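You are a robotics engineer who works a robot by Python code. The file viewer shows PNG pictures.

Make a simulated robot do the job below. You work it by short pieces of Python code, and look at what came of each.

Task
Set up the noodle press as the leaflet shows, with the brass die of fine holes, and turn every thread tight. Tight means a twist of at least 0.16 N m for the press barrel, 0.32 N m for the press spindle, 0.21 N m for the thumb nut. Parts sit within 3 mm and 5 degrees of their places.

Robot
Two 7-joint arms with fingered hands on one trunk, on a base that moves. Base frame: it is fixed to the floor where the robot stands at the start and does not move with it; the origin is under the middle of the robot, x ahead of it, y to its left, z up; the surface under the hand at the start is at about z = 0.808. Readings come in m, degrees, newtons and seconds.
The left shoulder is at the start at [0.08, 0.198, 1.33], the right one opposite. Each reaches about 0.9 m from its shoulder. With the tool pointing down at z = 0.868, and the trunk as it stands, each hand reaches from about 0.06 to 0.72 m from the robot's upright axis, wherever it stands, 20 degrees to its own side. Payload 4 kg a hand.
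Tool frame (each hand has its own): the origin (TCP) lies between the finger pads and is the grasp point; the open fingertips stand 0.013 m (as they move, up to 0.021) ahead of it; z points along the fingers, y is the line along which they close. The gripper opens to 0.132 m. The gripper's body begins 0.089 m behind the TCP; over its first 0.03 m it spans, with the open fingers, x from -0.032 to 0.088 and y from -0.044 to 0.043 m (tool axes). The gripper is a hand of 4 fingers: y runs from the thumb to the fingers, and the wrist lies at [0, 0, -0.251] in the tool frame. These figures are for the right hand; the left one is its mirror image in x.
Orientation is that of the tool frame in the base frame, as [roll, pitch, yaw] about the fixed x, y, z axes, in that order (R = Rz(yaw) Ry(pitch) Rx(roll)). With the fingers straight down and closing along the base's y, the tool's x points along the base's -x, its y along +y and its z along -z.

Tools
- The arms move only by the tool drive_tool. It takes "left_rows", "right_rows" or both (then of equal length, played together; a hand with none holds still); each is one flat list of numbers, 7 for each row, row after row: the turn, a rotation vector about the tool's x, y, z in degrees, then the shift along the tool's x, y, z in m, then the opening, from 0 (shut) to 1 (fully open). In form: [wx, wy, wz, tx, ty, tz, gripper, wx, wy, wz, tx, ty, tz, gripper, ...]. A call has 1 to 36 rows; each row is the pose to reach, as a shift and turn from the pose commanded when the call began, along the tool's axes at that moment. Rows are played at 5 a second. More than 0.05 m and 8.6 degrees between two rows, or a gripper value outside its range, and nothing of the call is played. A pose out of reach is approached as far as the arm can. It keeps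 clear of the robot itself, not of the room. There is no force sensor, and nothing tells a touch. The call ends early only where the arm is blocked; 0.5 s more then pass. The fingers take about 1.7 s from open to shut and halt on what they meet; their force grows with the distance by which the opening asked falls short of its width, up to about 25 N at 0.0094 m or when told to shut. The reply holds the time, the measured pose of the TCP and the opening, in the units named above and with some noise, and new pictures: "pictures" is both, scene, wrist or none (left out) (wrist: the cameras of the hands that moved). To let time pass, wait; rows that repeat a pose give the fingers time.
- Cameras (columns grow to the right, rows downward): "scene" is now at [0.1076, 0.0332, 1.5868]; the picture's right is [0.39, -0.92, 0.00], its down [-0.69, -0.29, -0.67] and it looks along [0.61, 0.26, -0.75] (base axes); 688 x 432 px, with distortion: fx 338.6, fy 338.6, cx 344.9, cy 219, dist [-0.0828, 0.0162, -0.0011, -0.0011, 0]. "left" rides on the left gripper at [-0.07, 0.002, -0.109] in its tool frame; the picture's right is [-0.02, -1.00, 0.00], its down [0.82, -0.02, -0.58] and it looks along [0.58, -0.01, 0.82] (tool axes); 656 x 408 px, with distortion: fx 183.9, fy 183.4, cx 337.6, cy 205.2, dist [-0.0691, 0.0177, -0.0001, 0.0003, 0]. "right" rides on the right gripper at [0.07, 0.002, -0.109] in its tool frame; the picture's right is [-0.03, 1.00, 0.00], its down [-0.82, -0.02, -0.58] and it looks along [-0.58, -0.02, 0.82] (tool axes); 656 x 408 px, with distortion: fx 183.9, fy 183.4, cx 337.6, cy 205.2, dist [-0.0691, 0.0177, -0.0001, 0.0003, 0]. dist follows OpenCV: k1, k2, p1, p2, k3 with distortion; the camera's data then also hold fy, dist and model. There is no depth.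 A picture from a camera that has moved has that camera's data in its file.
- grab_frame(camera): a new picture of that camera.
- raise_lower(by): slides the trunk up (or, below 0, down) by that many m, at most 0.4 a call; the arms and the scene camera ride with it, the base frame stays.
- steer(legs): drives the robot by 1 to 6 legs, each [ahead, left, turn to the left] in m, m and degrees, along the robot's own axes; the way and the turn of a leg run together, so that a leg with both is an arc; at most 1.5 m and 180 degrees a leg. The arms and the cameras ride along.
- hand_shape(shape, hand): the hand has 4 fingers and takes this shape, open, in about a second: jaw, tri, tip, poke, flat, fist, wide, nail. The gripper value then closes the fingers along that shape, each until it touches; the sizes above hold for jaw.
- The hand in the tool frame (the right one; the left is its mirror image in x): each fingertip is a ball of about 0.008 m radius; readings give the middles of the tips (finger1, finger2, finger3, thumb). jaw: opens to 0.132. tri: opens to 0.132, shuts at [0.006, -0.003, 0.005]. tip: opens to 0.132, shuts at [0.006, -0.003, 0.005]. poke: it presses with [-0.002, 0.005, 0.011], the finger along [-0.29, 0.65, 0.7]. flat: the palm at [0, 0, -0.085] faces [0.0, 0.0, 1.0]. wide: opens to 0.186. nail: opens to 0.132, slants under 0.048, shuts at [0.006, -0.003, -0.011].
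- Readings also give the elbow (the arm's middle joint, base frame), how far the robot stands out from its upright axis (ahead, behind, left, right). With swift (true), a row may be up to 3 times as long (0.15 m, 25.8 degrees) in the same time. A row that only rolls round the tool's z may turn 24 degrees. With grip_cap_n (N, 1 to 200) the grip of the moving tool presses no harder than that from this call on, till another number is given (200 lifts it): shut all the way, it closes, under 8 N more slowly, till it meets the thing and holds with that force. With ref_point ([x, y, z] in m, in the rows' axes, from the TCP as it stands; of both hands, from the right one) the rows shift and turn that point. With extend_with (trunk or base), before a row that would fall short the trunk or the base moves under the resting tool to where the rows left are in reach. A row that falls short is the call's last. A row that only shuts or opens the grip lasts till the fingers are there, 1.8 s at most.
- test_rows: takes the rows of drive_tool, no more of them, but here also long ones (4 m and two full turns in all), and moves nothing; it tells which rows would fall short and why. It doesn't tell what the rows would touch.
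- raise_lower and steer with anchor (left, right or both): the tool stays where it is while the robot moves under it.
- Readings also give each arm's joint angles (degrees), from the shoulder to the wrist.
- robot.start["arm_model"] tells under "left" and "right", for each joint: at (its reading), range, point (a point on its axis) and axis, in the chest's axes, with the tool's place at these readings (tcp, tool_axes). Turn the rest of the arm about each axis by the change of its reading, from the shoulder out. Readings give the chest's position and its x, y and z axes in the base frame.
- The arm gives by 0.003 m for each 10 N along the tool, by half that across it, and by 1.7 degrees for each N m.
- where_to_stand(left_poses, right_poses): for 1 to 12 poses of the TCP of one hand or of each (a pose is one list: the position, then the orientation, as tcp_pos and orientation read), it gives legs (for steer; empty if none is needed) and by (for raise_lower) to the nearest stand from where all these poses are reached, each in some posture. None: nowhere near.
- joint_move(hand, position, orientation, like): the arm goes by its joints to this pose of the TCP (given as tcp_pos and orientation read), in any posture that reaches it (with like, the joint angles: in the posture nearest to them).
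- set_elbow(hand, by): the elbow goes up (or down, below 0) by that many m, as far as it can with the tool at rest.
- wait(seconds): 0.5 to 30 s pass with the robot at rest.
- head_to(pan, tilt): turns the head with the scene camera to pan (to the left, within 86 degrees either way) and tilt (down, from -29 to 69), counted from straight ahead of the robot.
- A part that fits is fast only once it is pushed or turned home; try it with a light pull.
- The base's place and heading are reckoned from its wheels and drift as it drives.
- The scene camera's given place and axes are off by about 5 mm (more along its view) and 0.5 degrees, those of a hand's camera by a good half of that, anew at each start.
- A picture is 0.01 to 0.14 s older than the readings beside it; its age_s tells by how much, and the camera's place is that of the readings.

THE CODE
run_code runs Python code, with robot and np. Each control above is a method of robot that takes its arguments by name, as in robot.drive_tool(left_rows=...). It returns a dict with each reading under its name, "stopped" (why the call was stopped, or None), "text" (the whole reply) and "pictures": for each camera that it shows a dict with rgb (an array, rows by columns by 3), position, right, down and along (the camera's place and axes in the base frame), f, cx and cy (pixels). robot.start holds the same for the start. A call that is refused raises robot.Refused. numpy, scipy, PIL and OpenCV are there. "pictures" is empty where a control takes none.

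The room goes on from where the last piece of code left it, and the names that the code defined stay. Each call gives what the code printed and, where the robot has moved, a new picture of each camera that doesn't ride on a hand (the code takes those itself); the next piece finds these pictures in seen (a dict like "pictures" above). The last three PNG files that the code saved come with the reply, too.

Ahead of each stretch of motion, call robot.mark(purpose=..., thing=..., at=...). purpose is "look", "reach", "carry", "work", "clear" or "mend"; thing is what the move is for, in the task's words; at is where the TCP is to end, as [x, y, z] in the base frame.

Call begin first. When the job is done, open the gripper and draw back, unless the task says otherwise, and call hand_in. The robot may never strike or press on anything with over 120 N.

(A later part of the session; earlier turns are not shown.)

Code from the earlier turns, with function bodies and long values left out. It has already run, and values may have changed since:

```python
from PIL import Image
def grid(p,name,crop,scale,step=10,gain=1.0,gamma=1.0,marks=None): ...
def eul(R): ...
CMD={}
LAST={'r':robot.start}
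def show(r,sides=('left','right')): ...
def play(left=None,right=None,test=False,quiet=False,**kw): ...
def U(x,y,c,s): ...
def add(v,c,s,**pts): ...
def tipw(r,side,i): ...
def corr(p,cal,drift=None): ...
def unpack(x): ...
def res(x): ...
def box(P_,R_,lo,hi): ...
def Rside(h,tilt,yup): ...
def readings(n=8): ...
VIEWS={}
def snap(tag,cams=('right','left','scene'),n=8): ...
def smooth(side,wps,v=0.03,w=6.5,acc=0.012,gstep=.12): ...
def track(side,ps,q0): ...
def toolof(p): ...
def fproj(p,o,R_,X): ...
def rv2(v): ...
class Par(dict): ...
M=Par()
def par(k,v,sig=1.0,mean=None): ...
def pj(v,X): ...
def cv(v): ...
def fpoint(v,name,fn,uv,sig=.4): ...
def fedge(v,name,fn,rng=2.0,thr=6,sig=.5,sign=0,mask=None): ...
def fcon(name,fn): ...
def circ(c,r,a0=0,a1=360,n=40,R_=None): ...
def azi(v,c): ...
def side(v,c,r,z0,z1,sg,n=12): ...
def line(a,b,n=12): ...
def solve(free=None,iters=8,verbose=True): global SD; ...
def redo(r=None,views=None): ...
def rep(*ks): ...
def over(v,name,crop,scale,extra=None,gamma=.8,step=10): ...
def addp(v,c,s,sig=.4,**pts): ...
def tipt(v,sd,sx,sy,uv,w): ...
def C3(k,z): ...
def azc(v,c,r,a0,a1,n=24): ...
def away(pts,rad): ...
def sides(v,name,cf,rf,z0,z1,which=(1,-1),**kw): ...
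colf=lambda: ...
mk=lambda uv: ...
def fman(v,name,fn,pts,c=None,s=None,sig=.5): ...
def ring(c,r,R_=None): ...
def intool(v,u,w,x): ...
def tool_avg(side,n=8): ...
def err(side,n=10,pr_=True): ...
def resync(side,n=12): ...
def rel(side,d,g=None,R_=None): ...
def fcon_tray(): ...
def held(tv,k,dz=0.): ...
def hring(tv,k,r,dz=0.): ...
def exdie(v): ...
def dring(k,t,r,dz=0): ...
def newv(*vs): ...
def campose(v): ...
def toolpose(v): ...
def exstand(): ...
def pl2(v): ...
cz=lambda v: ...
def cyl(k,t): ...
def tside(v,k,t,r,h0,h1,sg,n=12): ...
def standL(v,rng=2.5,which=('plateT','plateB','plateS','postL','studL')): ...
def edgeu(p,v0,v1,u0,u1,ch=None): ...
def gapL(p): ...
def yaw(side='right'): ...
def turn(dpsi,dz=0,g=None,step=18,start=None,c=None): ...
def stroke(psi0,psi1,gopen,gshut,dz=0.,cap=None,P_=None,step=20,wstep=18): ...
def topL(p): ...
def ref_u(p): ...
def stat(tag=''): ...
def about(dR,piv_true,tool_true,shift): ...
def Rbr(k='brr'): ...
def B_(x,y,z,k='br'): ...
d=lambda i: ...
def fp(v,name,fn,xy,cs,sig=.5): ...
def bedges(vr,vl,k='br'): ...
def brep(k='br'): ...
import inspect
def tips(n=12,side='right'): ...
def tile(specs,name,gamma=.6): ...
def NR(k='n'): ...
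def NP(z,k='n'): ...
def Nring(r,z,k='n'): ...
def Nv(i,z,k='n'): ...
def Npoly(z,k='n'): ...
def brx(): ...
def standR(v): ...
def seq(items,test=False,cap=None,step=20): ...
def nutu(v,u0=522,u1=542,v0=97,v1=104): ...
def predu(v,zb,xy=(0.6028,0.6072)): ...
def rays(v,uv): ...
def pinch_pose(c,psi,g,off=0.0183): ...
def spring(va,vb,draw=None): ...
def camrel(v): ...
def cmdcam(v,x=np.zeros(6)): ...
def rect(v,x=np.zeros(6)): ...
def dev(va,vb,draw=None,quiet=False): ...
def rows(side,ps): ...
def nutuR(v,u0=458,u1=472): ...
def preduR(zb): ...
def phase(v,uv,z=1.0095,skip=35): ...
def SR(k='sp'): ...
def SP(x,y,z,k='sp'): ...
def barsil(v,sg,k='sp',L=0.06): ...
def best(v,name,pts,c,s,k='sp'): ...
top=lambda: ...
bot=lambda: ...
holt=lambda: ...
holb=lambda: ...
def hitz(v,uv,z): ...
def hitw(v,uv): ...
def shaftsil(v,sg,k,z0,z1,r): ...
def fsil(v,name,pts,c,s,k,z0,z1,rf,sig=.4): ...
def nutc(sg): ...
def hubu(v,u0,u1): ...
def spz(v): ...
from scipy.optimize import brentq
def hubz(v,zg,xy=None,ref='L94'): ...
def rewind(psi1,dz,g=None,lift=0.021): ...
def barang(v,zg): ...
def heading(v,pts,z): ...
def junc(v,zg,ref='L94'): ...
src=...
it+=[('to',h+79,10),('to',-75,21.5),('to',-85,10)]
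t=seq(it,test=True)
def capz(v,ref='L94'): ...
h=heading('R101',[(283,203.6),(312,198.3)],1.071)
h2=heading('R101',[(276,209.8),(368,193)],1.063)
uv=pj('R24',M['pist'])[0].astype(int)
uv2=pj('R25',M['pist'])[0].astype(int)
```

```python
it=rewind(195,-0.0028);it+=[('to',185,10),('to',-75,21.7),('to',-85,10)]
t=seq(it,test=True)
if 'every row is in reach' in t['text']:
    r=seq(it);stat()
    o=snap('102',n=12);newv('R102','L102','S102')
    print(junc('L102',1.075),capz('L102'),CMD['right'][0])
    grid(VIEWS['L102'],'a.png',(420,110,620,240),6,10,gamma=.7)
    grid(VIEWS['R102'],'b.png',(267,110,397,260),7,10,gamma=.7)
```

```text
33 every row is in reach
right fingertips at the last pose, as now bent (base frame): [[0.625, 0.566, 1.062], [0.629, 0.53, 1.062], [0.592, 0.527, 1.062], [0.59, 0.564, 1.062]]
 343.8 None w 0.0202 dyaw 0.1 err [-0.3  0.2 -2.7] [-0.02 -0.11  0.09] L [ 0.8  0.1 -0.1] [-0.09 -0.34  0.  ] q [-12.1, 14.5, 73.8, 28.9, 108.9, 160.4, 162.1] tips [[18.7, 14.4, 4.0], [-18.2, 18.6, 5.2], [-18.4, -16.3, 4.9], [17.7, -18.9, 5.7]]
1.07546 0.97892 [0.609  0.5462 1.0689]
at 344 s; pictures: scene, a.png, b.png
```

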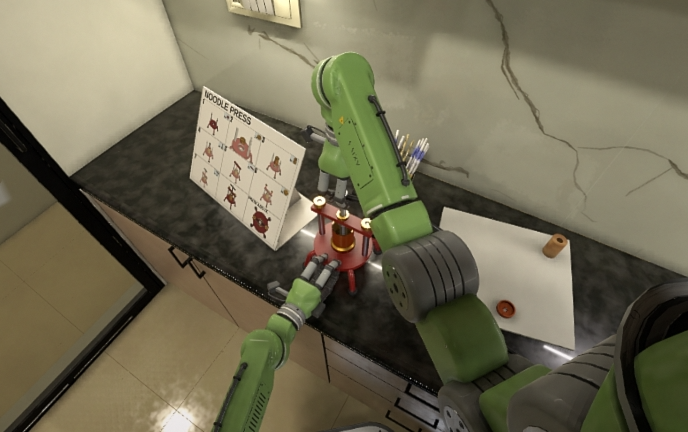

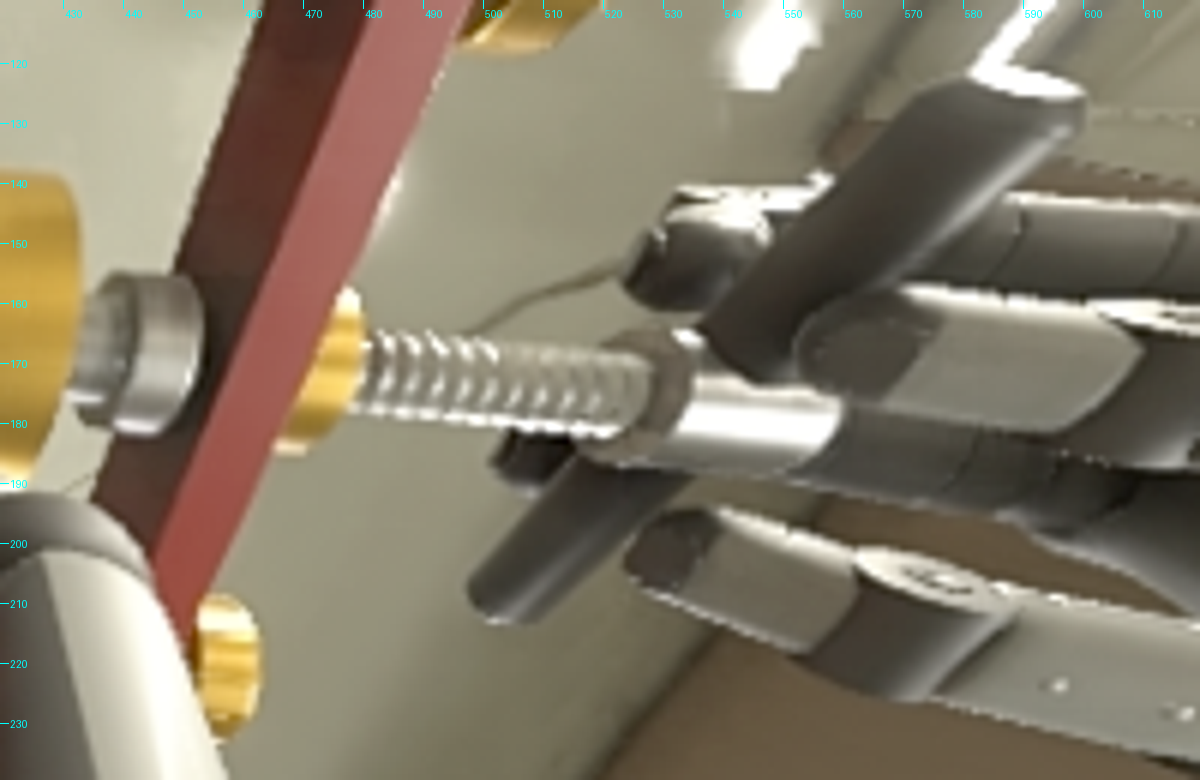

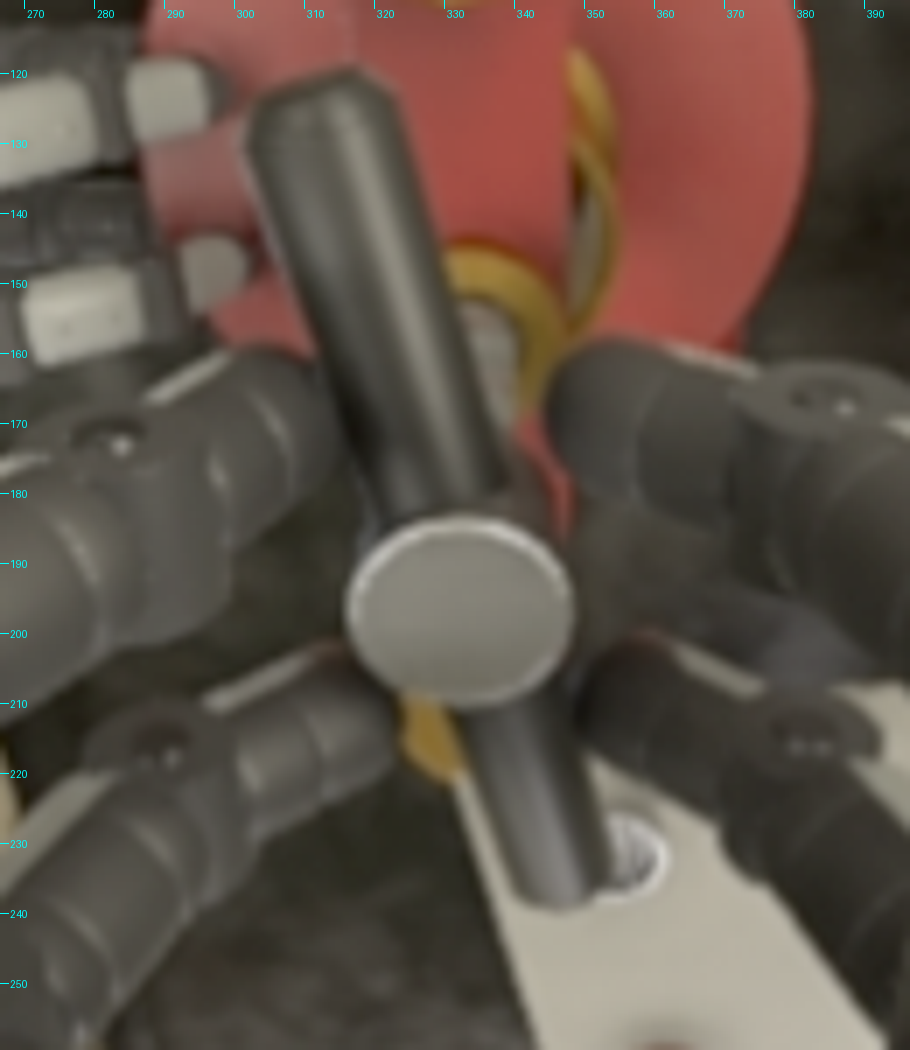

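```python
dev('R100','R102');dev('R101','R102');dev('R99','R102');dev('R97','R102')
h=heading('R102',[(312.7,131),(346,233)],1.064);print(h)
for v in ('L94','L97','L99','L100','L101','L102'): print(v,round(edgeu(VIEWS[v],110,135,470,492,np.array([1,0,0.])),2),round(edgeu(VIEWS[v],163,166,450,457,-np.ones(3)),2),round(edgeu(VIEWS[v],150,160,429,437,np.array([-1,0,1.])),2))
tile([('L100',(505,150,565,200),10),('L102',(500,150,560,200),10)],'a.png',gamma=.7)
```

```text
R100 R102 n 418 inl 326 deg [0.646 0.073 0.033] +- 0.009 mm [ 0.76 -2.1  -0.66]
R101 R102 n 425 inl 321 deg [0.32  0.084 0.097] +- 0.01 mm [ 0.4  -1.7  -0.84]
R99 R102 n 388 inl 293 deg [0.011 0.335 0.116] +- 0.01 mm [ 1.52 -0.48  0.15]
R97 R102 n 402 inl 315 deg [ 0.317  0.179 -1.061] +- 0.011 mm [ 0.65 -1.12  1.58]
108.48988227390547
L94 478.25 453.2 433.15
L97 477.68 453.05 433.15
L99 478.16 453.23 433.17
L100 478.24 453.13 433.13
L101 477.63 453.1 433.15
L102 477.05 453.33 433.15
at 344 s; pictures: t.png, a.png
```

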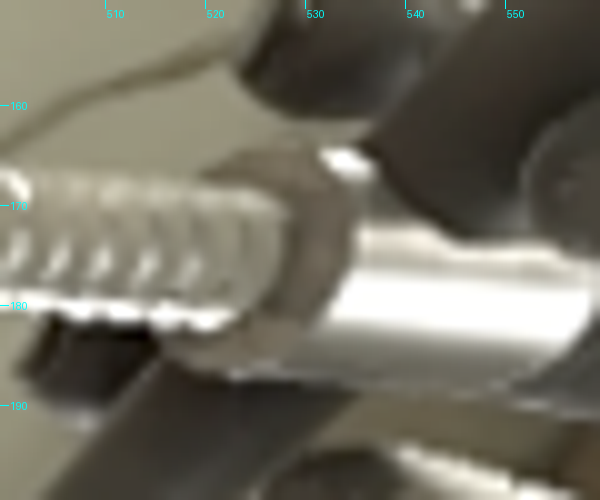

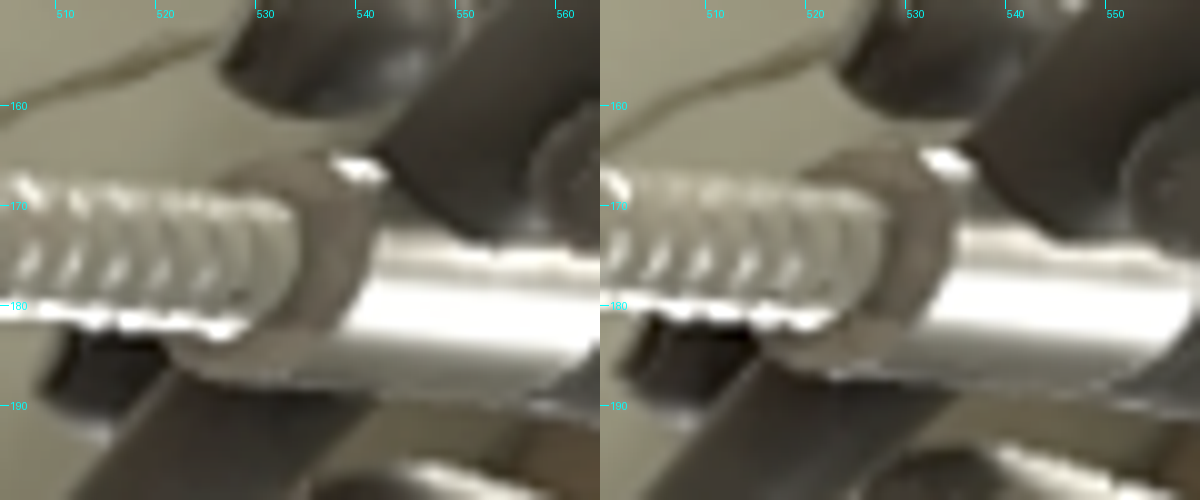

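```python
for v in ('R60','R61','R64','R65','R66','R88','R89','R97','R99','R100','R102'):
    p=VIEWS[v];print(v,{k:p[k] for k in p if k in ('age_s','time_s','t')},p['rd']['time_s'],p['spread'].round(5))
fr=[robot.grab_frame(camera='right') for i in range(10)]
print([(f.get('time_s'),f['pictures']['right'].get('age_s')) for f in fr]);print(fr[0].keys(),fr[0]['text'][:600])
o=snap('102b',('right',),n=12);newv('R102b');dev('R102','R102b');dev('R97','R100');dev('R97','R99')
```

```text
R60 {'age_s': 0.074} 205.7 [0. 0. 0.]
R61 {'age_s': 0.088} 207.6 [0. 0. 0.]
R64 {'age_s': 0.1} 212.4 [0. 0. 0.]
R65 {'age_s': 0.098} 213.6 [0. 0. 0.]
R66 {'age_s': 0.08} 215.1 [0. 0. 0.]
R88 {'age_s': 0.092} 291.1 [0. 0. 0.]
R89 {'age_s': 0.09} 293.3 [0. 0. 0.]
R97 {'age_s': 0.082} 314.3 [0. 0. 0.]
R99 {'age_s': 0.089} 322.6 [0. 0. 0.]
R100 {'age_s': 0.098} 329.5 [0. 0. 0.]
R102 {'age_s': 0.082} 343.8 [0. 0. 0.]
[(None, 0.082), (None, 0.082), (None, 0.082), (None, 0.082), (None, 0.082), (None, 0.082), (None, 0.082), (None, 0.082), (None, 0.082), (None, 0.082)]
dict_keys(['stopped', 'text', 'taken', 'pictures']) taken
R102 R102b n 525 inl 525 deg [ 0.     0.004 -0.001] +- 0.006 mm [0.02 0.   0.01]
R97 R100 n 452 inl 337 deg [ 0.114  0.13  -1.098] +- 0.01 mm [ 0.01 -1.03  1.25]
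R97 R99 n 440 inl 382 deg [ 0.137 -0.175 -1.18 ] +- 0.009 mm [-1.03  0.14  1.8 ]
at 344 s; pictures: none, as the robot has not moved
```

```python
it=rewind(197,-0.002,.165);it+=[('to',187,10),('to',87,20),('to',77,10)]
t=seq(it,test=True)
if 'every row is in reach' in t['text']:
    r=seq(it);dy,a=stat()
    o=snap('103',('left','right'),n=8);newv('R103','L103')
    grid(VIEWS['R103'],'b.png',(247,120,417,250),7,10,gamma=.7)
    grid(VIEWS['L103'],'a.png',(420,110,620,240),6,10,gamma=.7)
```

```text
27 every row is in reach
right fingertips at the last pose, as now bent (base frame): [[0.59, 0.532, 1.061], [0.595, 0.568, 1.059], [0.629, 0.561, 1.06], [0.624, 0.525, 1.059]]
 349.7 None w 0.0175 dyaw 2.5 err [-2.5 -2.9  1.6] [-0.11 -0.21  2.5 ] L [-2.5  8.5  2.5] [ 0.85 -0.45  0.05] q [-12.0, 13.6, 80.7, 19.5, 117.7, 150.4, 6.4] tips [[18.0, -0.2, -3.6], [-17.7, 18.4, 5.1], [-17.7, -1.3, -1.3], [17.8, -19.5, 5.0]]
at 350 s; pictures: scene, b.png, a.png
```

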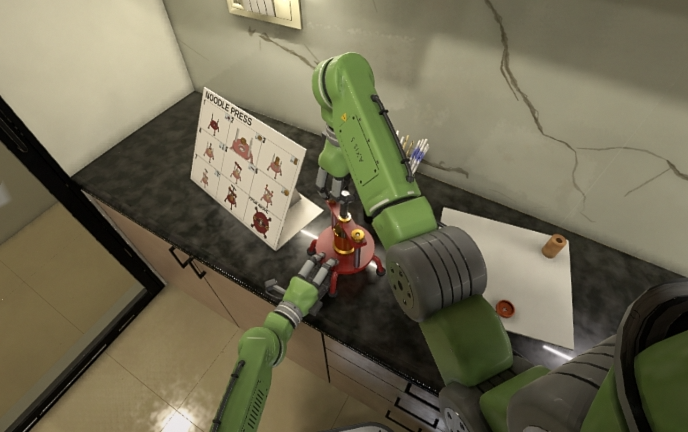

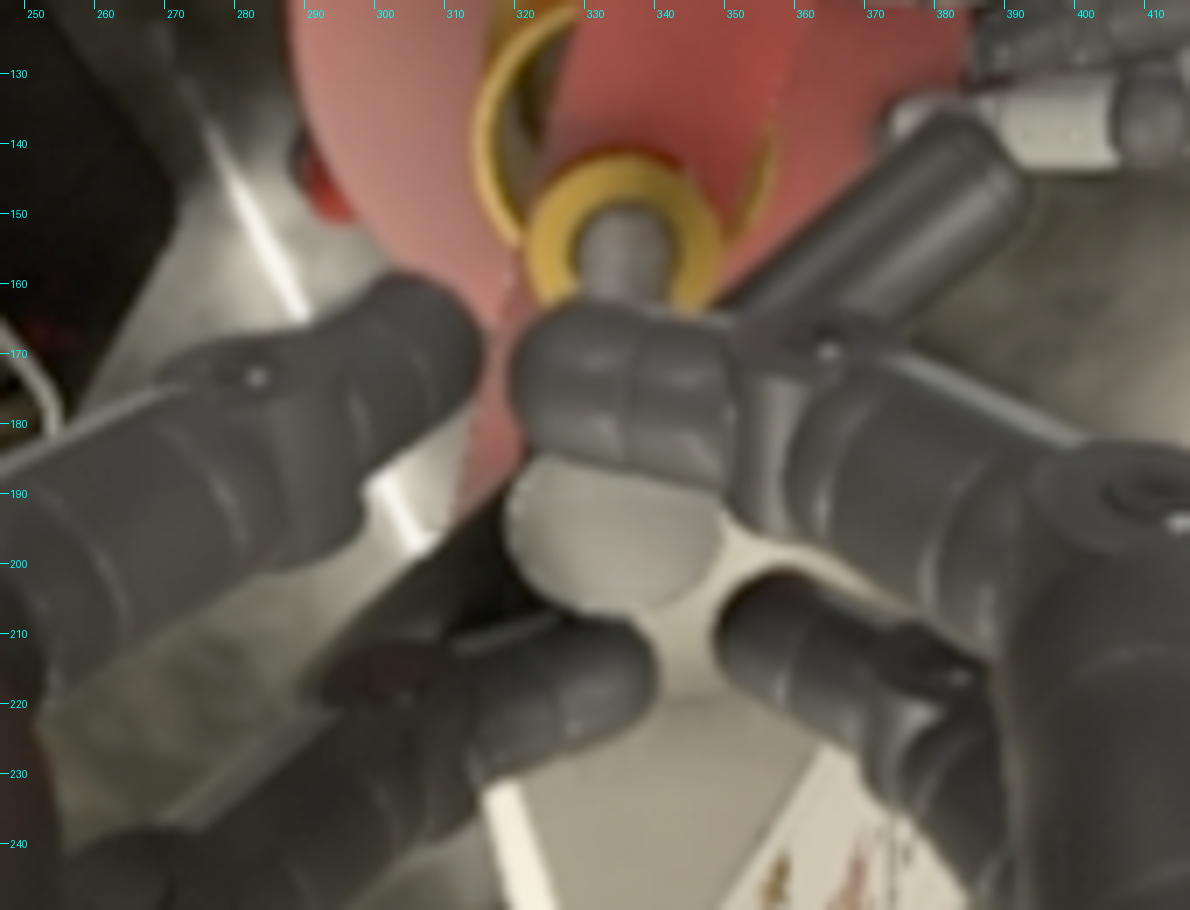

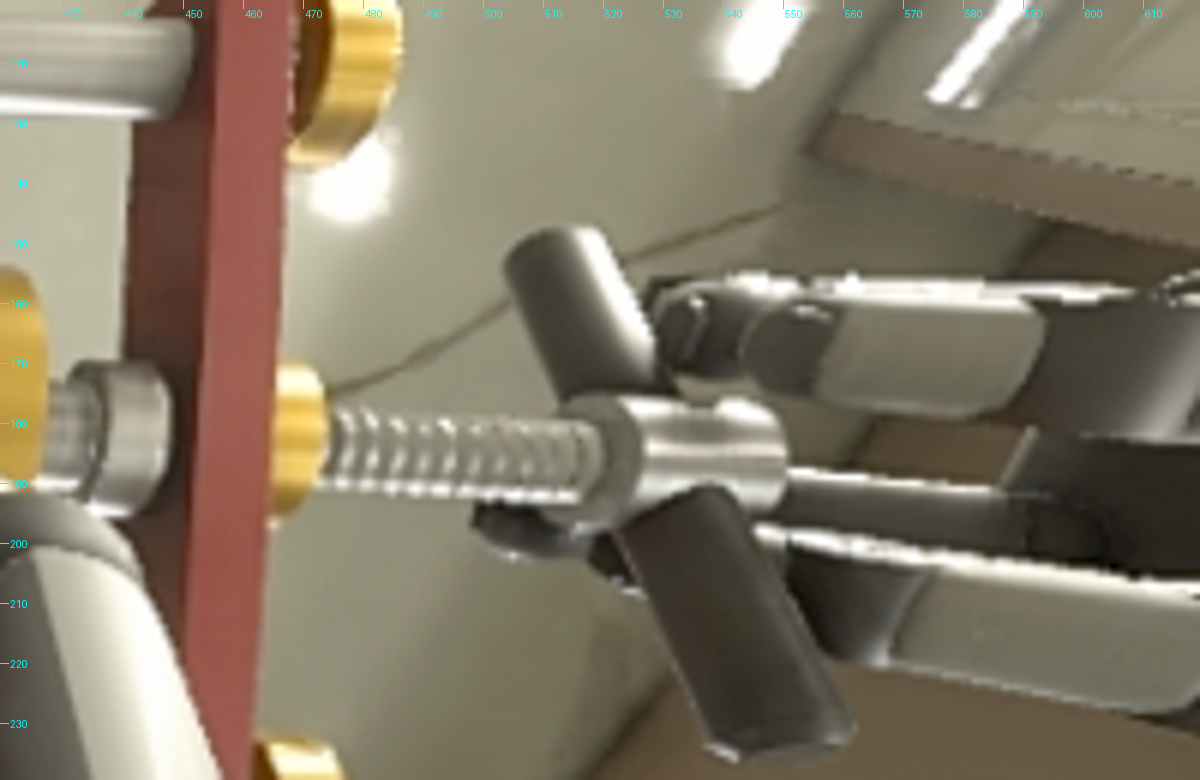

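```python
o=snap('103',n=12);newv('S103')
print(LAST['r']['text'])
over('S103','a.png',(255,170,405,320),7,np.vstack([brx(),np.array([M['fFR'],M['fNL'],M['fNR']])]),gamma=.7)
Image.fromarray(VIEWS['L103']['rgb']).resize((1312,816),Image.BICUBIC).save('b.png')
Image.fromarray(VIEWS['R103']['rgb']).resize((1312,816),Image.BICUBIC).save('c.png')
```

```text
time_s: 349.7
left_tcp_pos: [0.5421, 0.5444, 0.8797]
left_orientation: [-97.7, 0.8, -83.4]
left_gripper_width: 0.007
left_shape: jaw
left_fingertips: [[-0.018, 0.0129, 0.0066], [0.0181, 0.0125, 0.0043], [0.0176, -0.009, 0.0041], [-0.0186, -0.0091, 0.0047]]
left_joint angles: [-19.0, -13.7, 6.0, 86.1, 105.1, -23.6, 82.4]
left_elbow: [0.034, 0.3836, 1.0112]
right_tcp_pos: [0.6073, 0.5428, 1.0687]
right_orientation: [-179.7, 0.0, -100.5]
right_gripper_width: 0.0175
right_shape: jaw
right_fingertips: [[0.018, -0.0002, -0.0036], [-0.0177, 0.0184, 0.0051], [-0.0177, -0.0013, -0.0013], [0.0178, -0.0195, 0.005]]
right_joint angles: [-12.0, 13.6, 80.7, 19.5, 117.7, 150.4, 6.4]
right_elbow: [0.452, 0.2947, 1.2294]
right joints allow a turn about the tool's z of: [170.0, -190.0]
trunk travel left (down, up): [-0.753, 0.087]
robot x, y, heading: [0.1462, 0.2038, 46.0]
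stands out: [0.628, 0.275, 0.286, 0.276]
chest position: [0.1446, 0.2025, 1.3447]
chest axes: [[0.6939, 0.7201, 0.0003], [-0.7201, 0.6939, -0.0015], [-0.0013, 0.0008, 1.0]]
head pan, tilt: [-10.0, 52.1]
at 350 s; pictures: a.png, b.png, c.png
```

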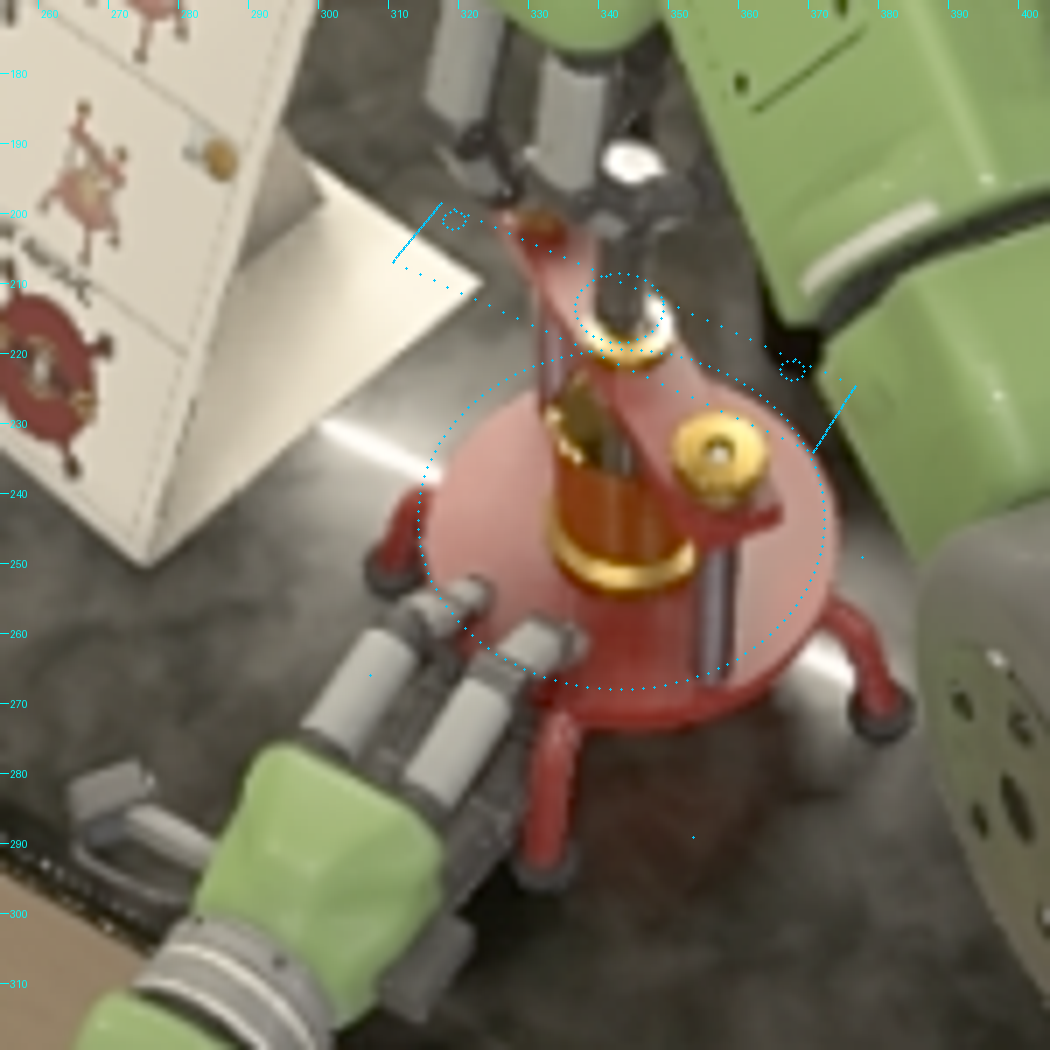

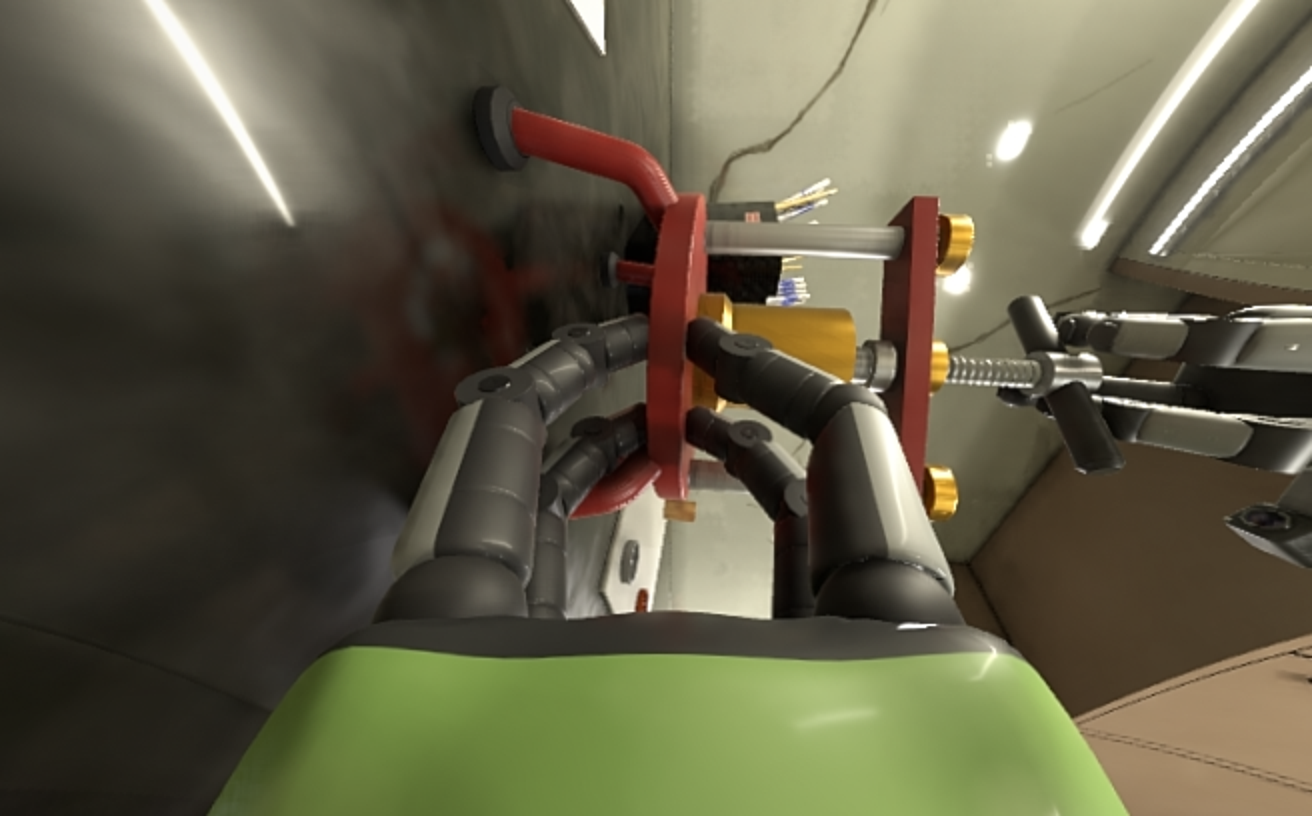

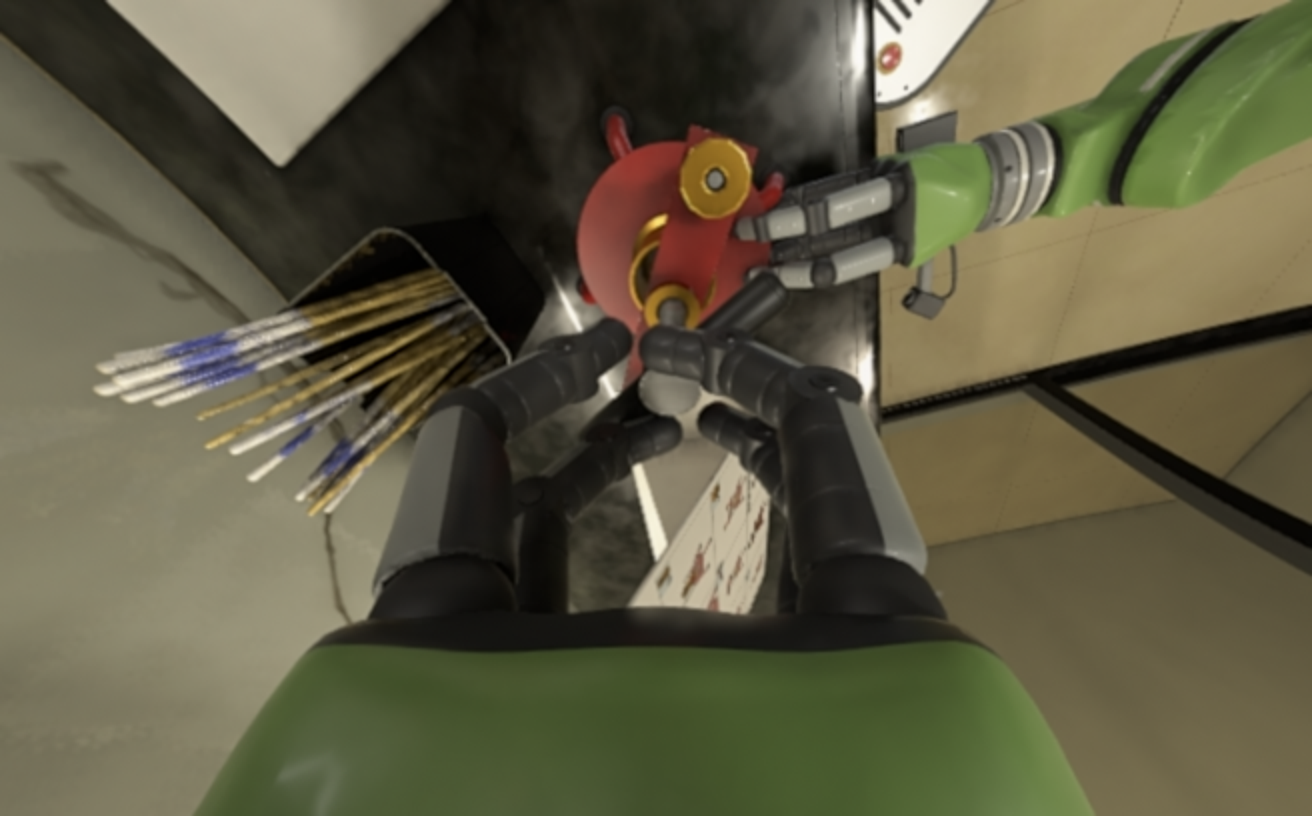

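```python
h=heading('R103',[(381.5,146),(300,213)],1.0625);print('bar',h)
robot.mark(purpose='mend',thing='noodle press',at=[float(x) for x in CMD['right'][0].round(4)])
r=seq([('to',82,5),('to',112,7.5),('to',116,4)]);stat()
o=snap('104',n=12);newv('R104','L104','S104')
print(LAST['r']['left_fingertips'],LAST['r']['left_joint angles'])
over('S104','a.png',(255,170,405,320),7,np.vstack([brx(),np.array([M['fFR'],M['fNL'],M['fNR']])]),gamma=.7)
Image.fromarray(VIEWS['L104']['rgb']).resize((1312,816),Image.BICUBIC).save('b.png')
grid(VIEWS['R104'],'c.png',(247,60,417,250),5.5,10,gamma=.7)
```

```text
bar 31.080046130793164
 351.4 None w 0.0342 dyaw 0.9 err [ 4.6 -1.3 -1.4] [-0.75 -0.63  0.82] L [-2.2  6.1  0.2] [ 0.77 -0.42  0.41] q [-11.9, 14.4, 83.4, 13.9, 120.5, 145.7, -27.6] tips [[18.2, 43.9, 7.0], [-17.6, 19.1, 5.4], [-18.6, -27.2, 7.2], [18.4, -19.0, 6.0]]
[[-0.0184, 0.0122, 0.0057], [0.0181, 0.0125, 0.0043], [0.0176, -0.009, 0.0041], [-0.0177, -0.0104, 0.005]] [-19.7, -14.5, 6.0, 87.1, 105.2, -22.6, 82.0]
at 352 s; pictures: scene, a.png, b.png, c.png
```

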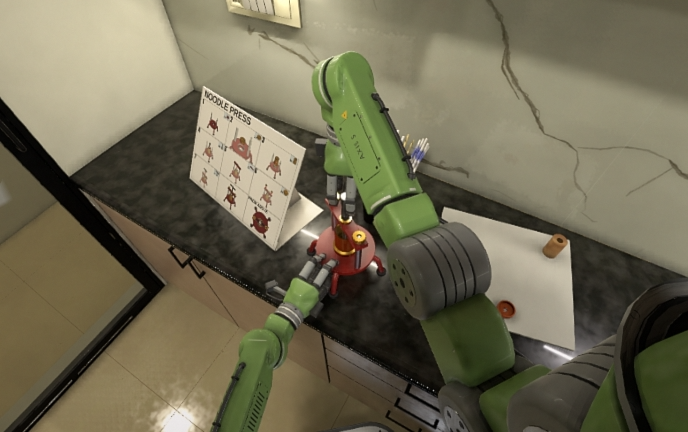

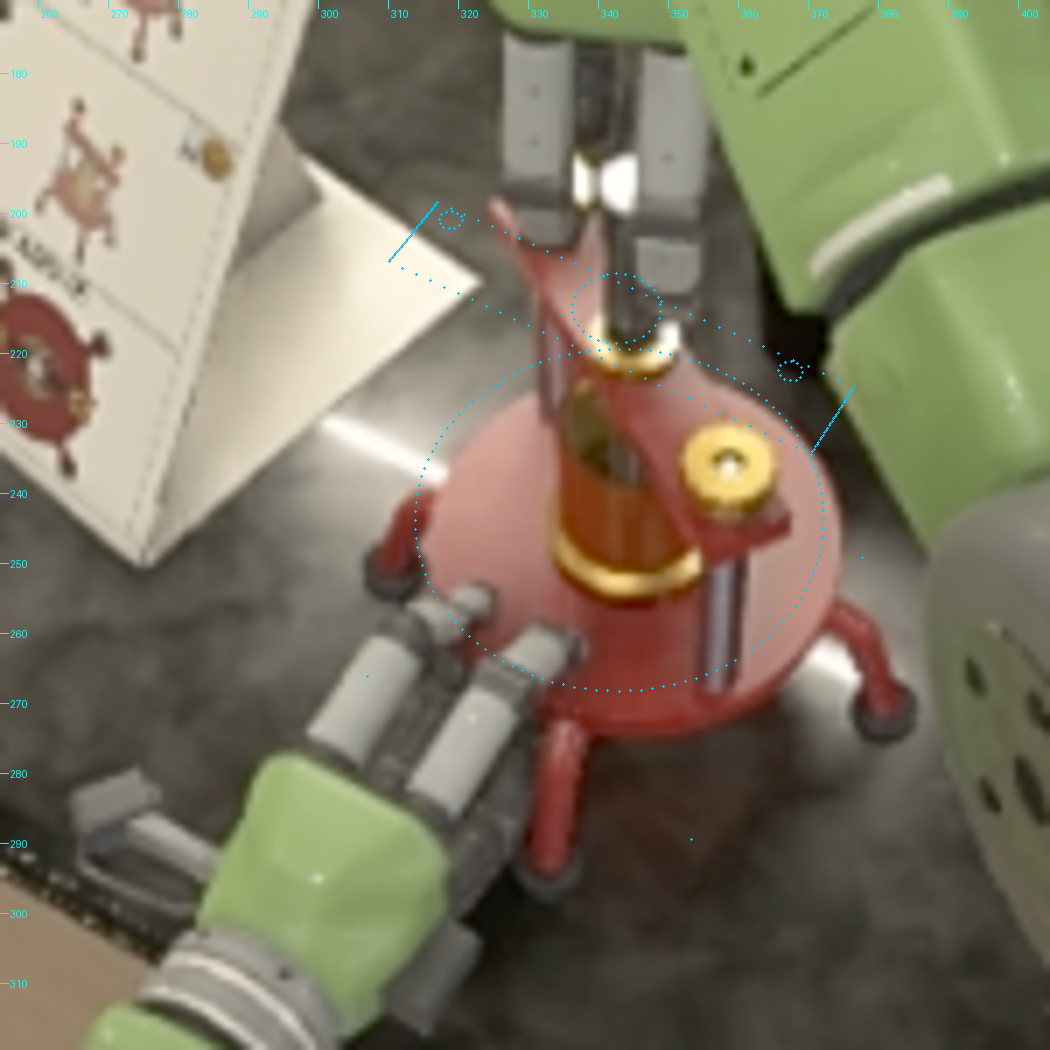

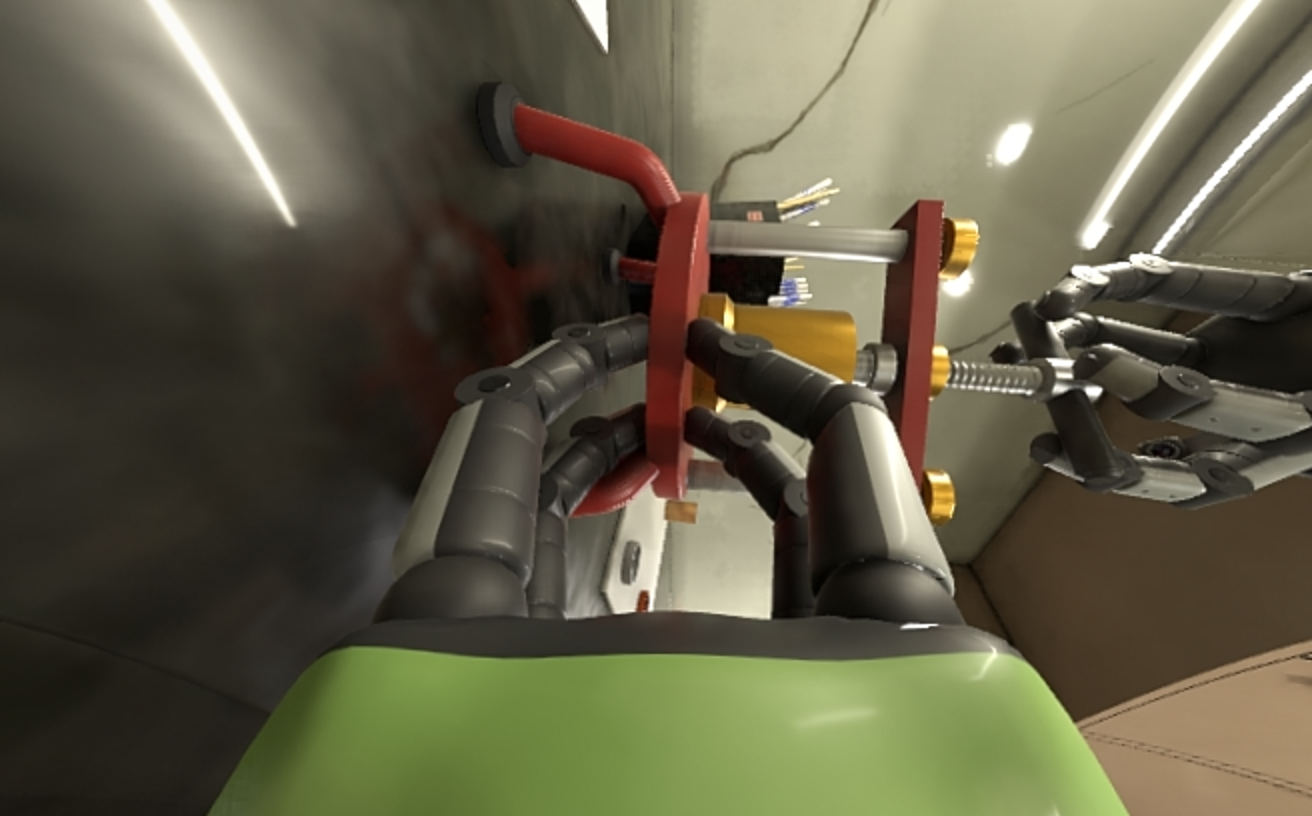

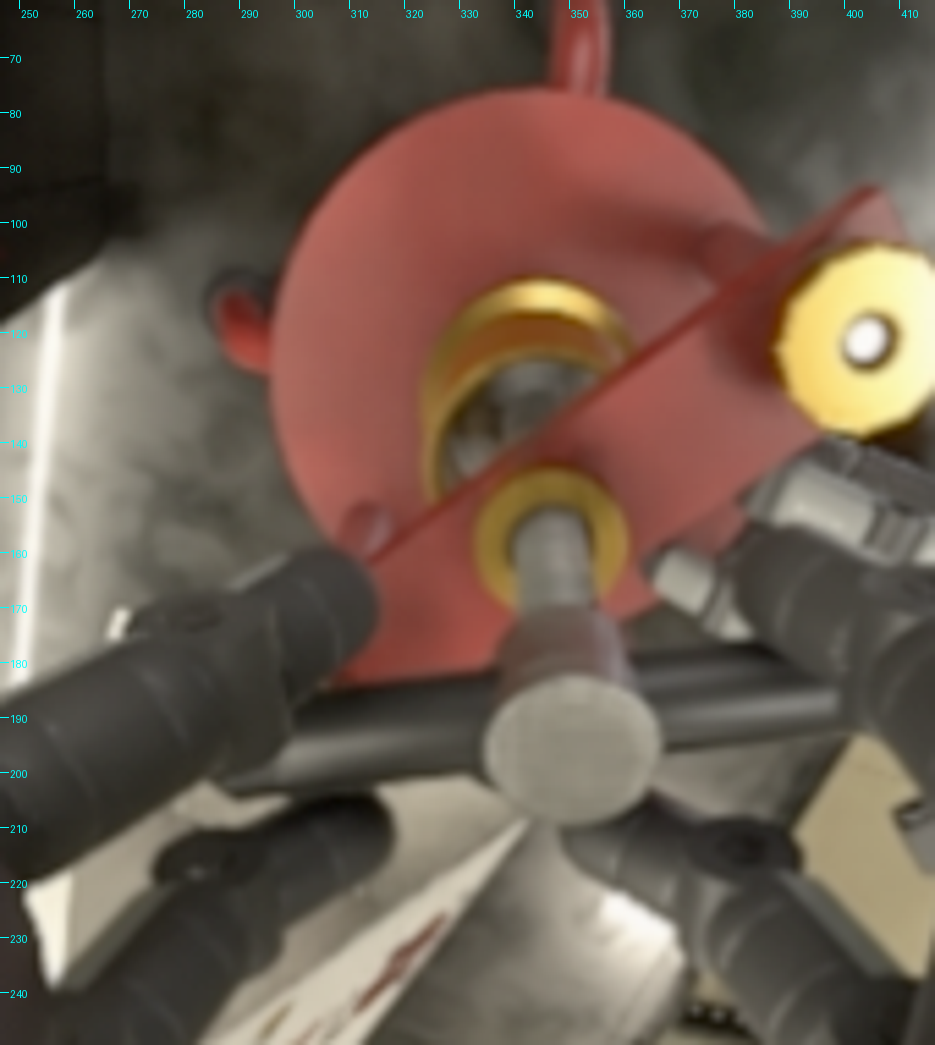

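```python
r=seq([('to',121,2.5),('hold',),('hold',)]);stat()
o=snap('105',n=12);newv('R105','L105','S105')
print(LAST['r']['left_fingertips'],LAST['r']['left_joint angles'])
over('S105','a.png',(255,170,405,320),7,np.vstack([brx(),np.array([M['fFR'],M['fNL'],M['fNR']])]),gamma=.7)
Image.fromarray(VIEWS['L105']['rgb']).resize((1312,816),Image.BICUBIC).save('b.png')
grid(VIEWS['R105'],'c.png',(247,60,437,250),5.5,10,gamma=.7)
```

```text
352.6 None w 0.0204 dyaw -0.2 err [-1.1 -1.3 -3.2] [-0.22 -0.27 -0.2 ] L [-2.3  6.1  0.3] [ 0.73 -0.48  0.4 ] q [-12.0, 13.4, 84.2, 13.9, 121.8, 145.1, -30.6] tips [[17.8, 18.7, 4.5], [-17.6, 18.8, 5.4], [-18.3, -18.4, 6.5], [18.4, -19.0, 6.0]]
[[-0.0184, 0.0122, 0.0057], [0.0181, 0.0125, 0.0043], [0.0176, -0.009, 0.0041], [-0.0178, -0.0092, 0.0044]] [-19.7, -14.2, 5.9, 86.8, 105.4, -22.5, 81.8]
at 353 s; pictures: scene, a.png, b.png, c.png
```

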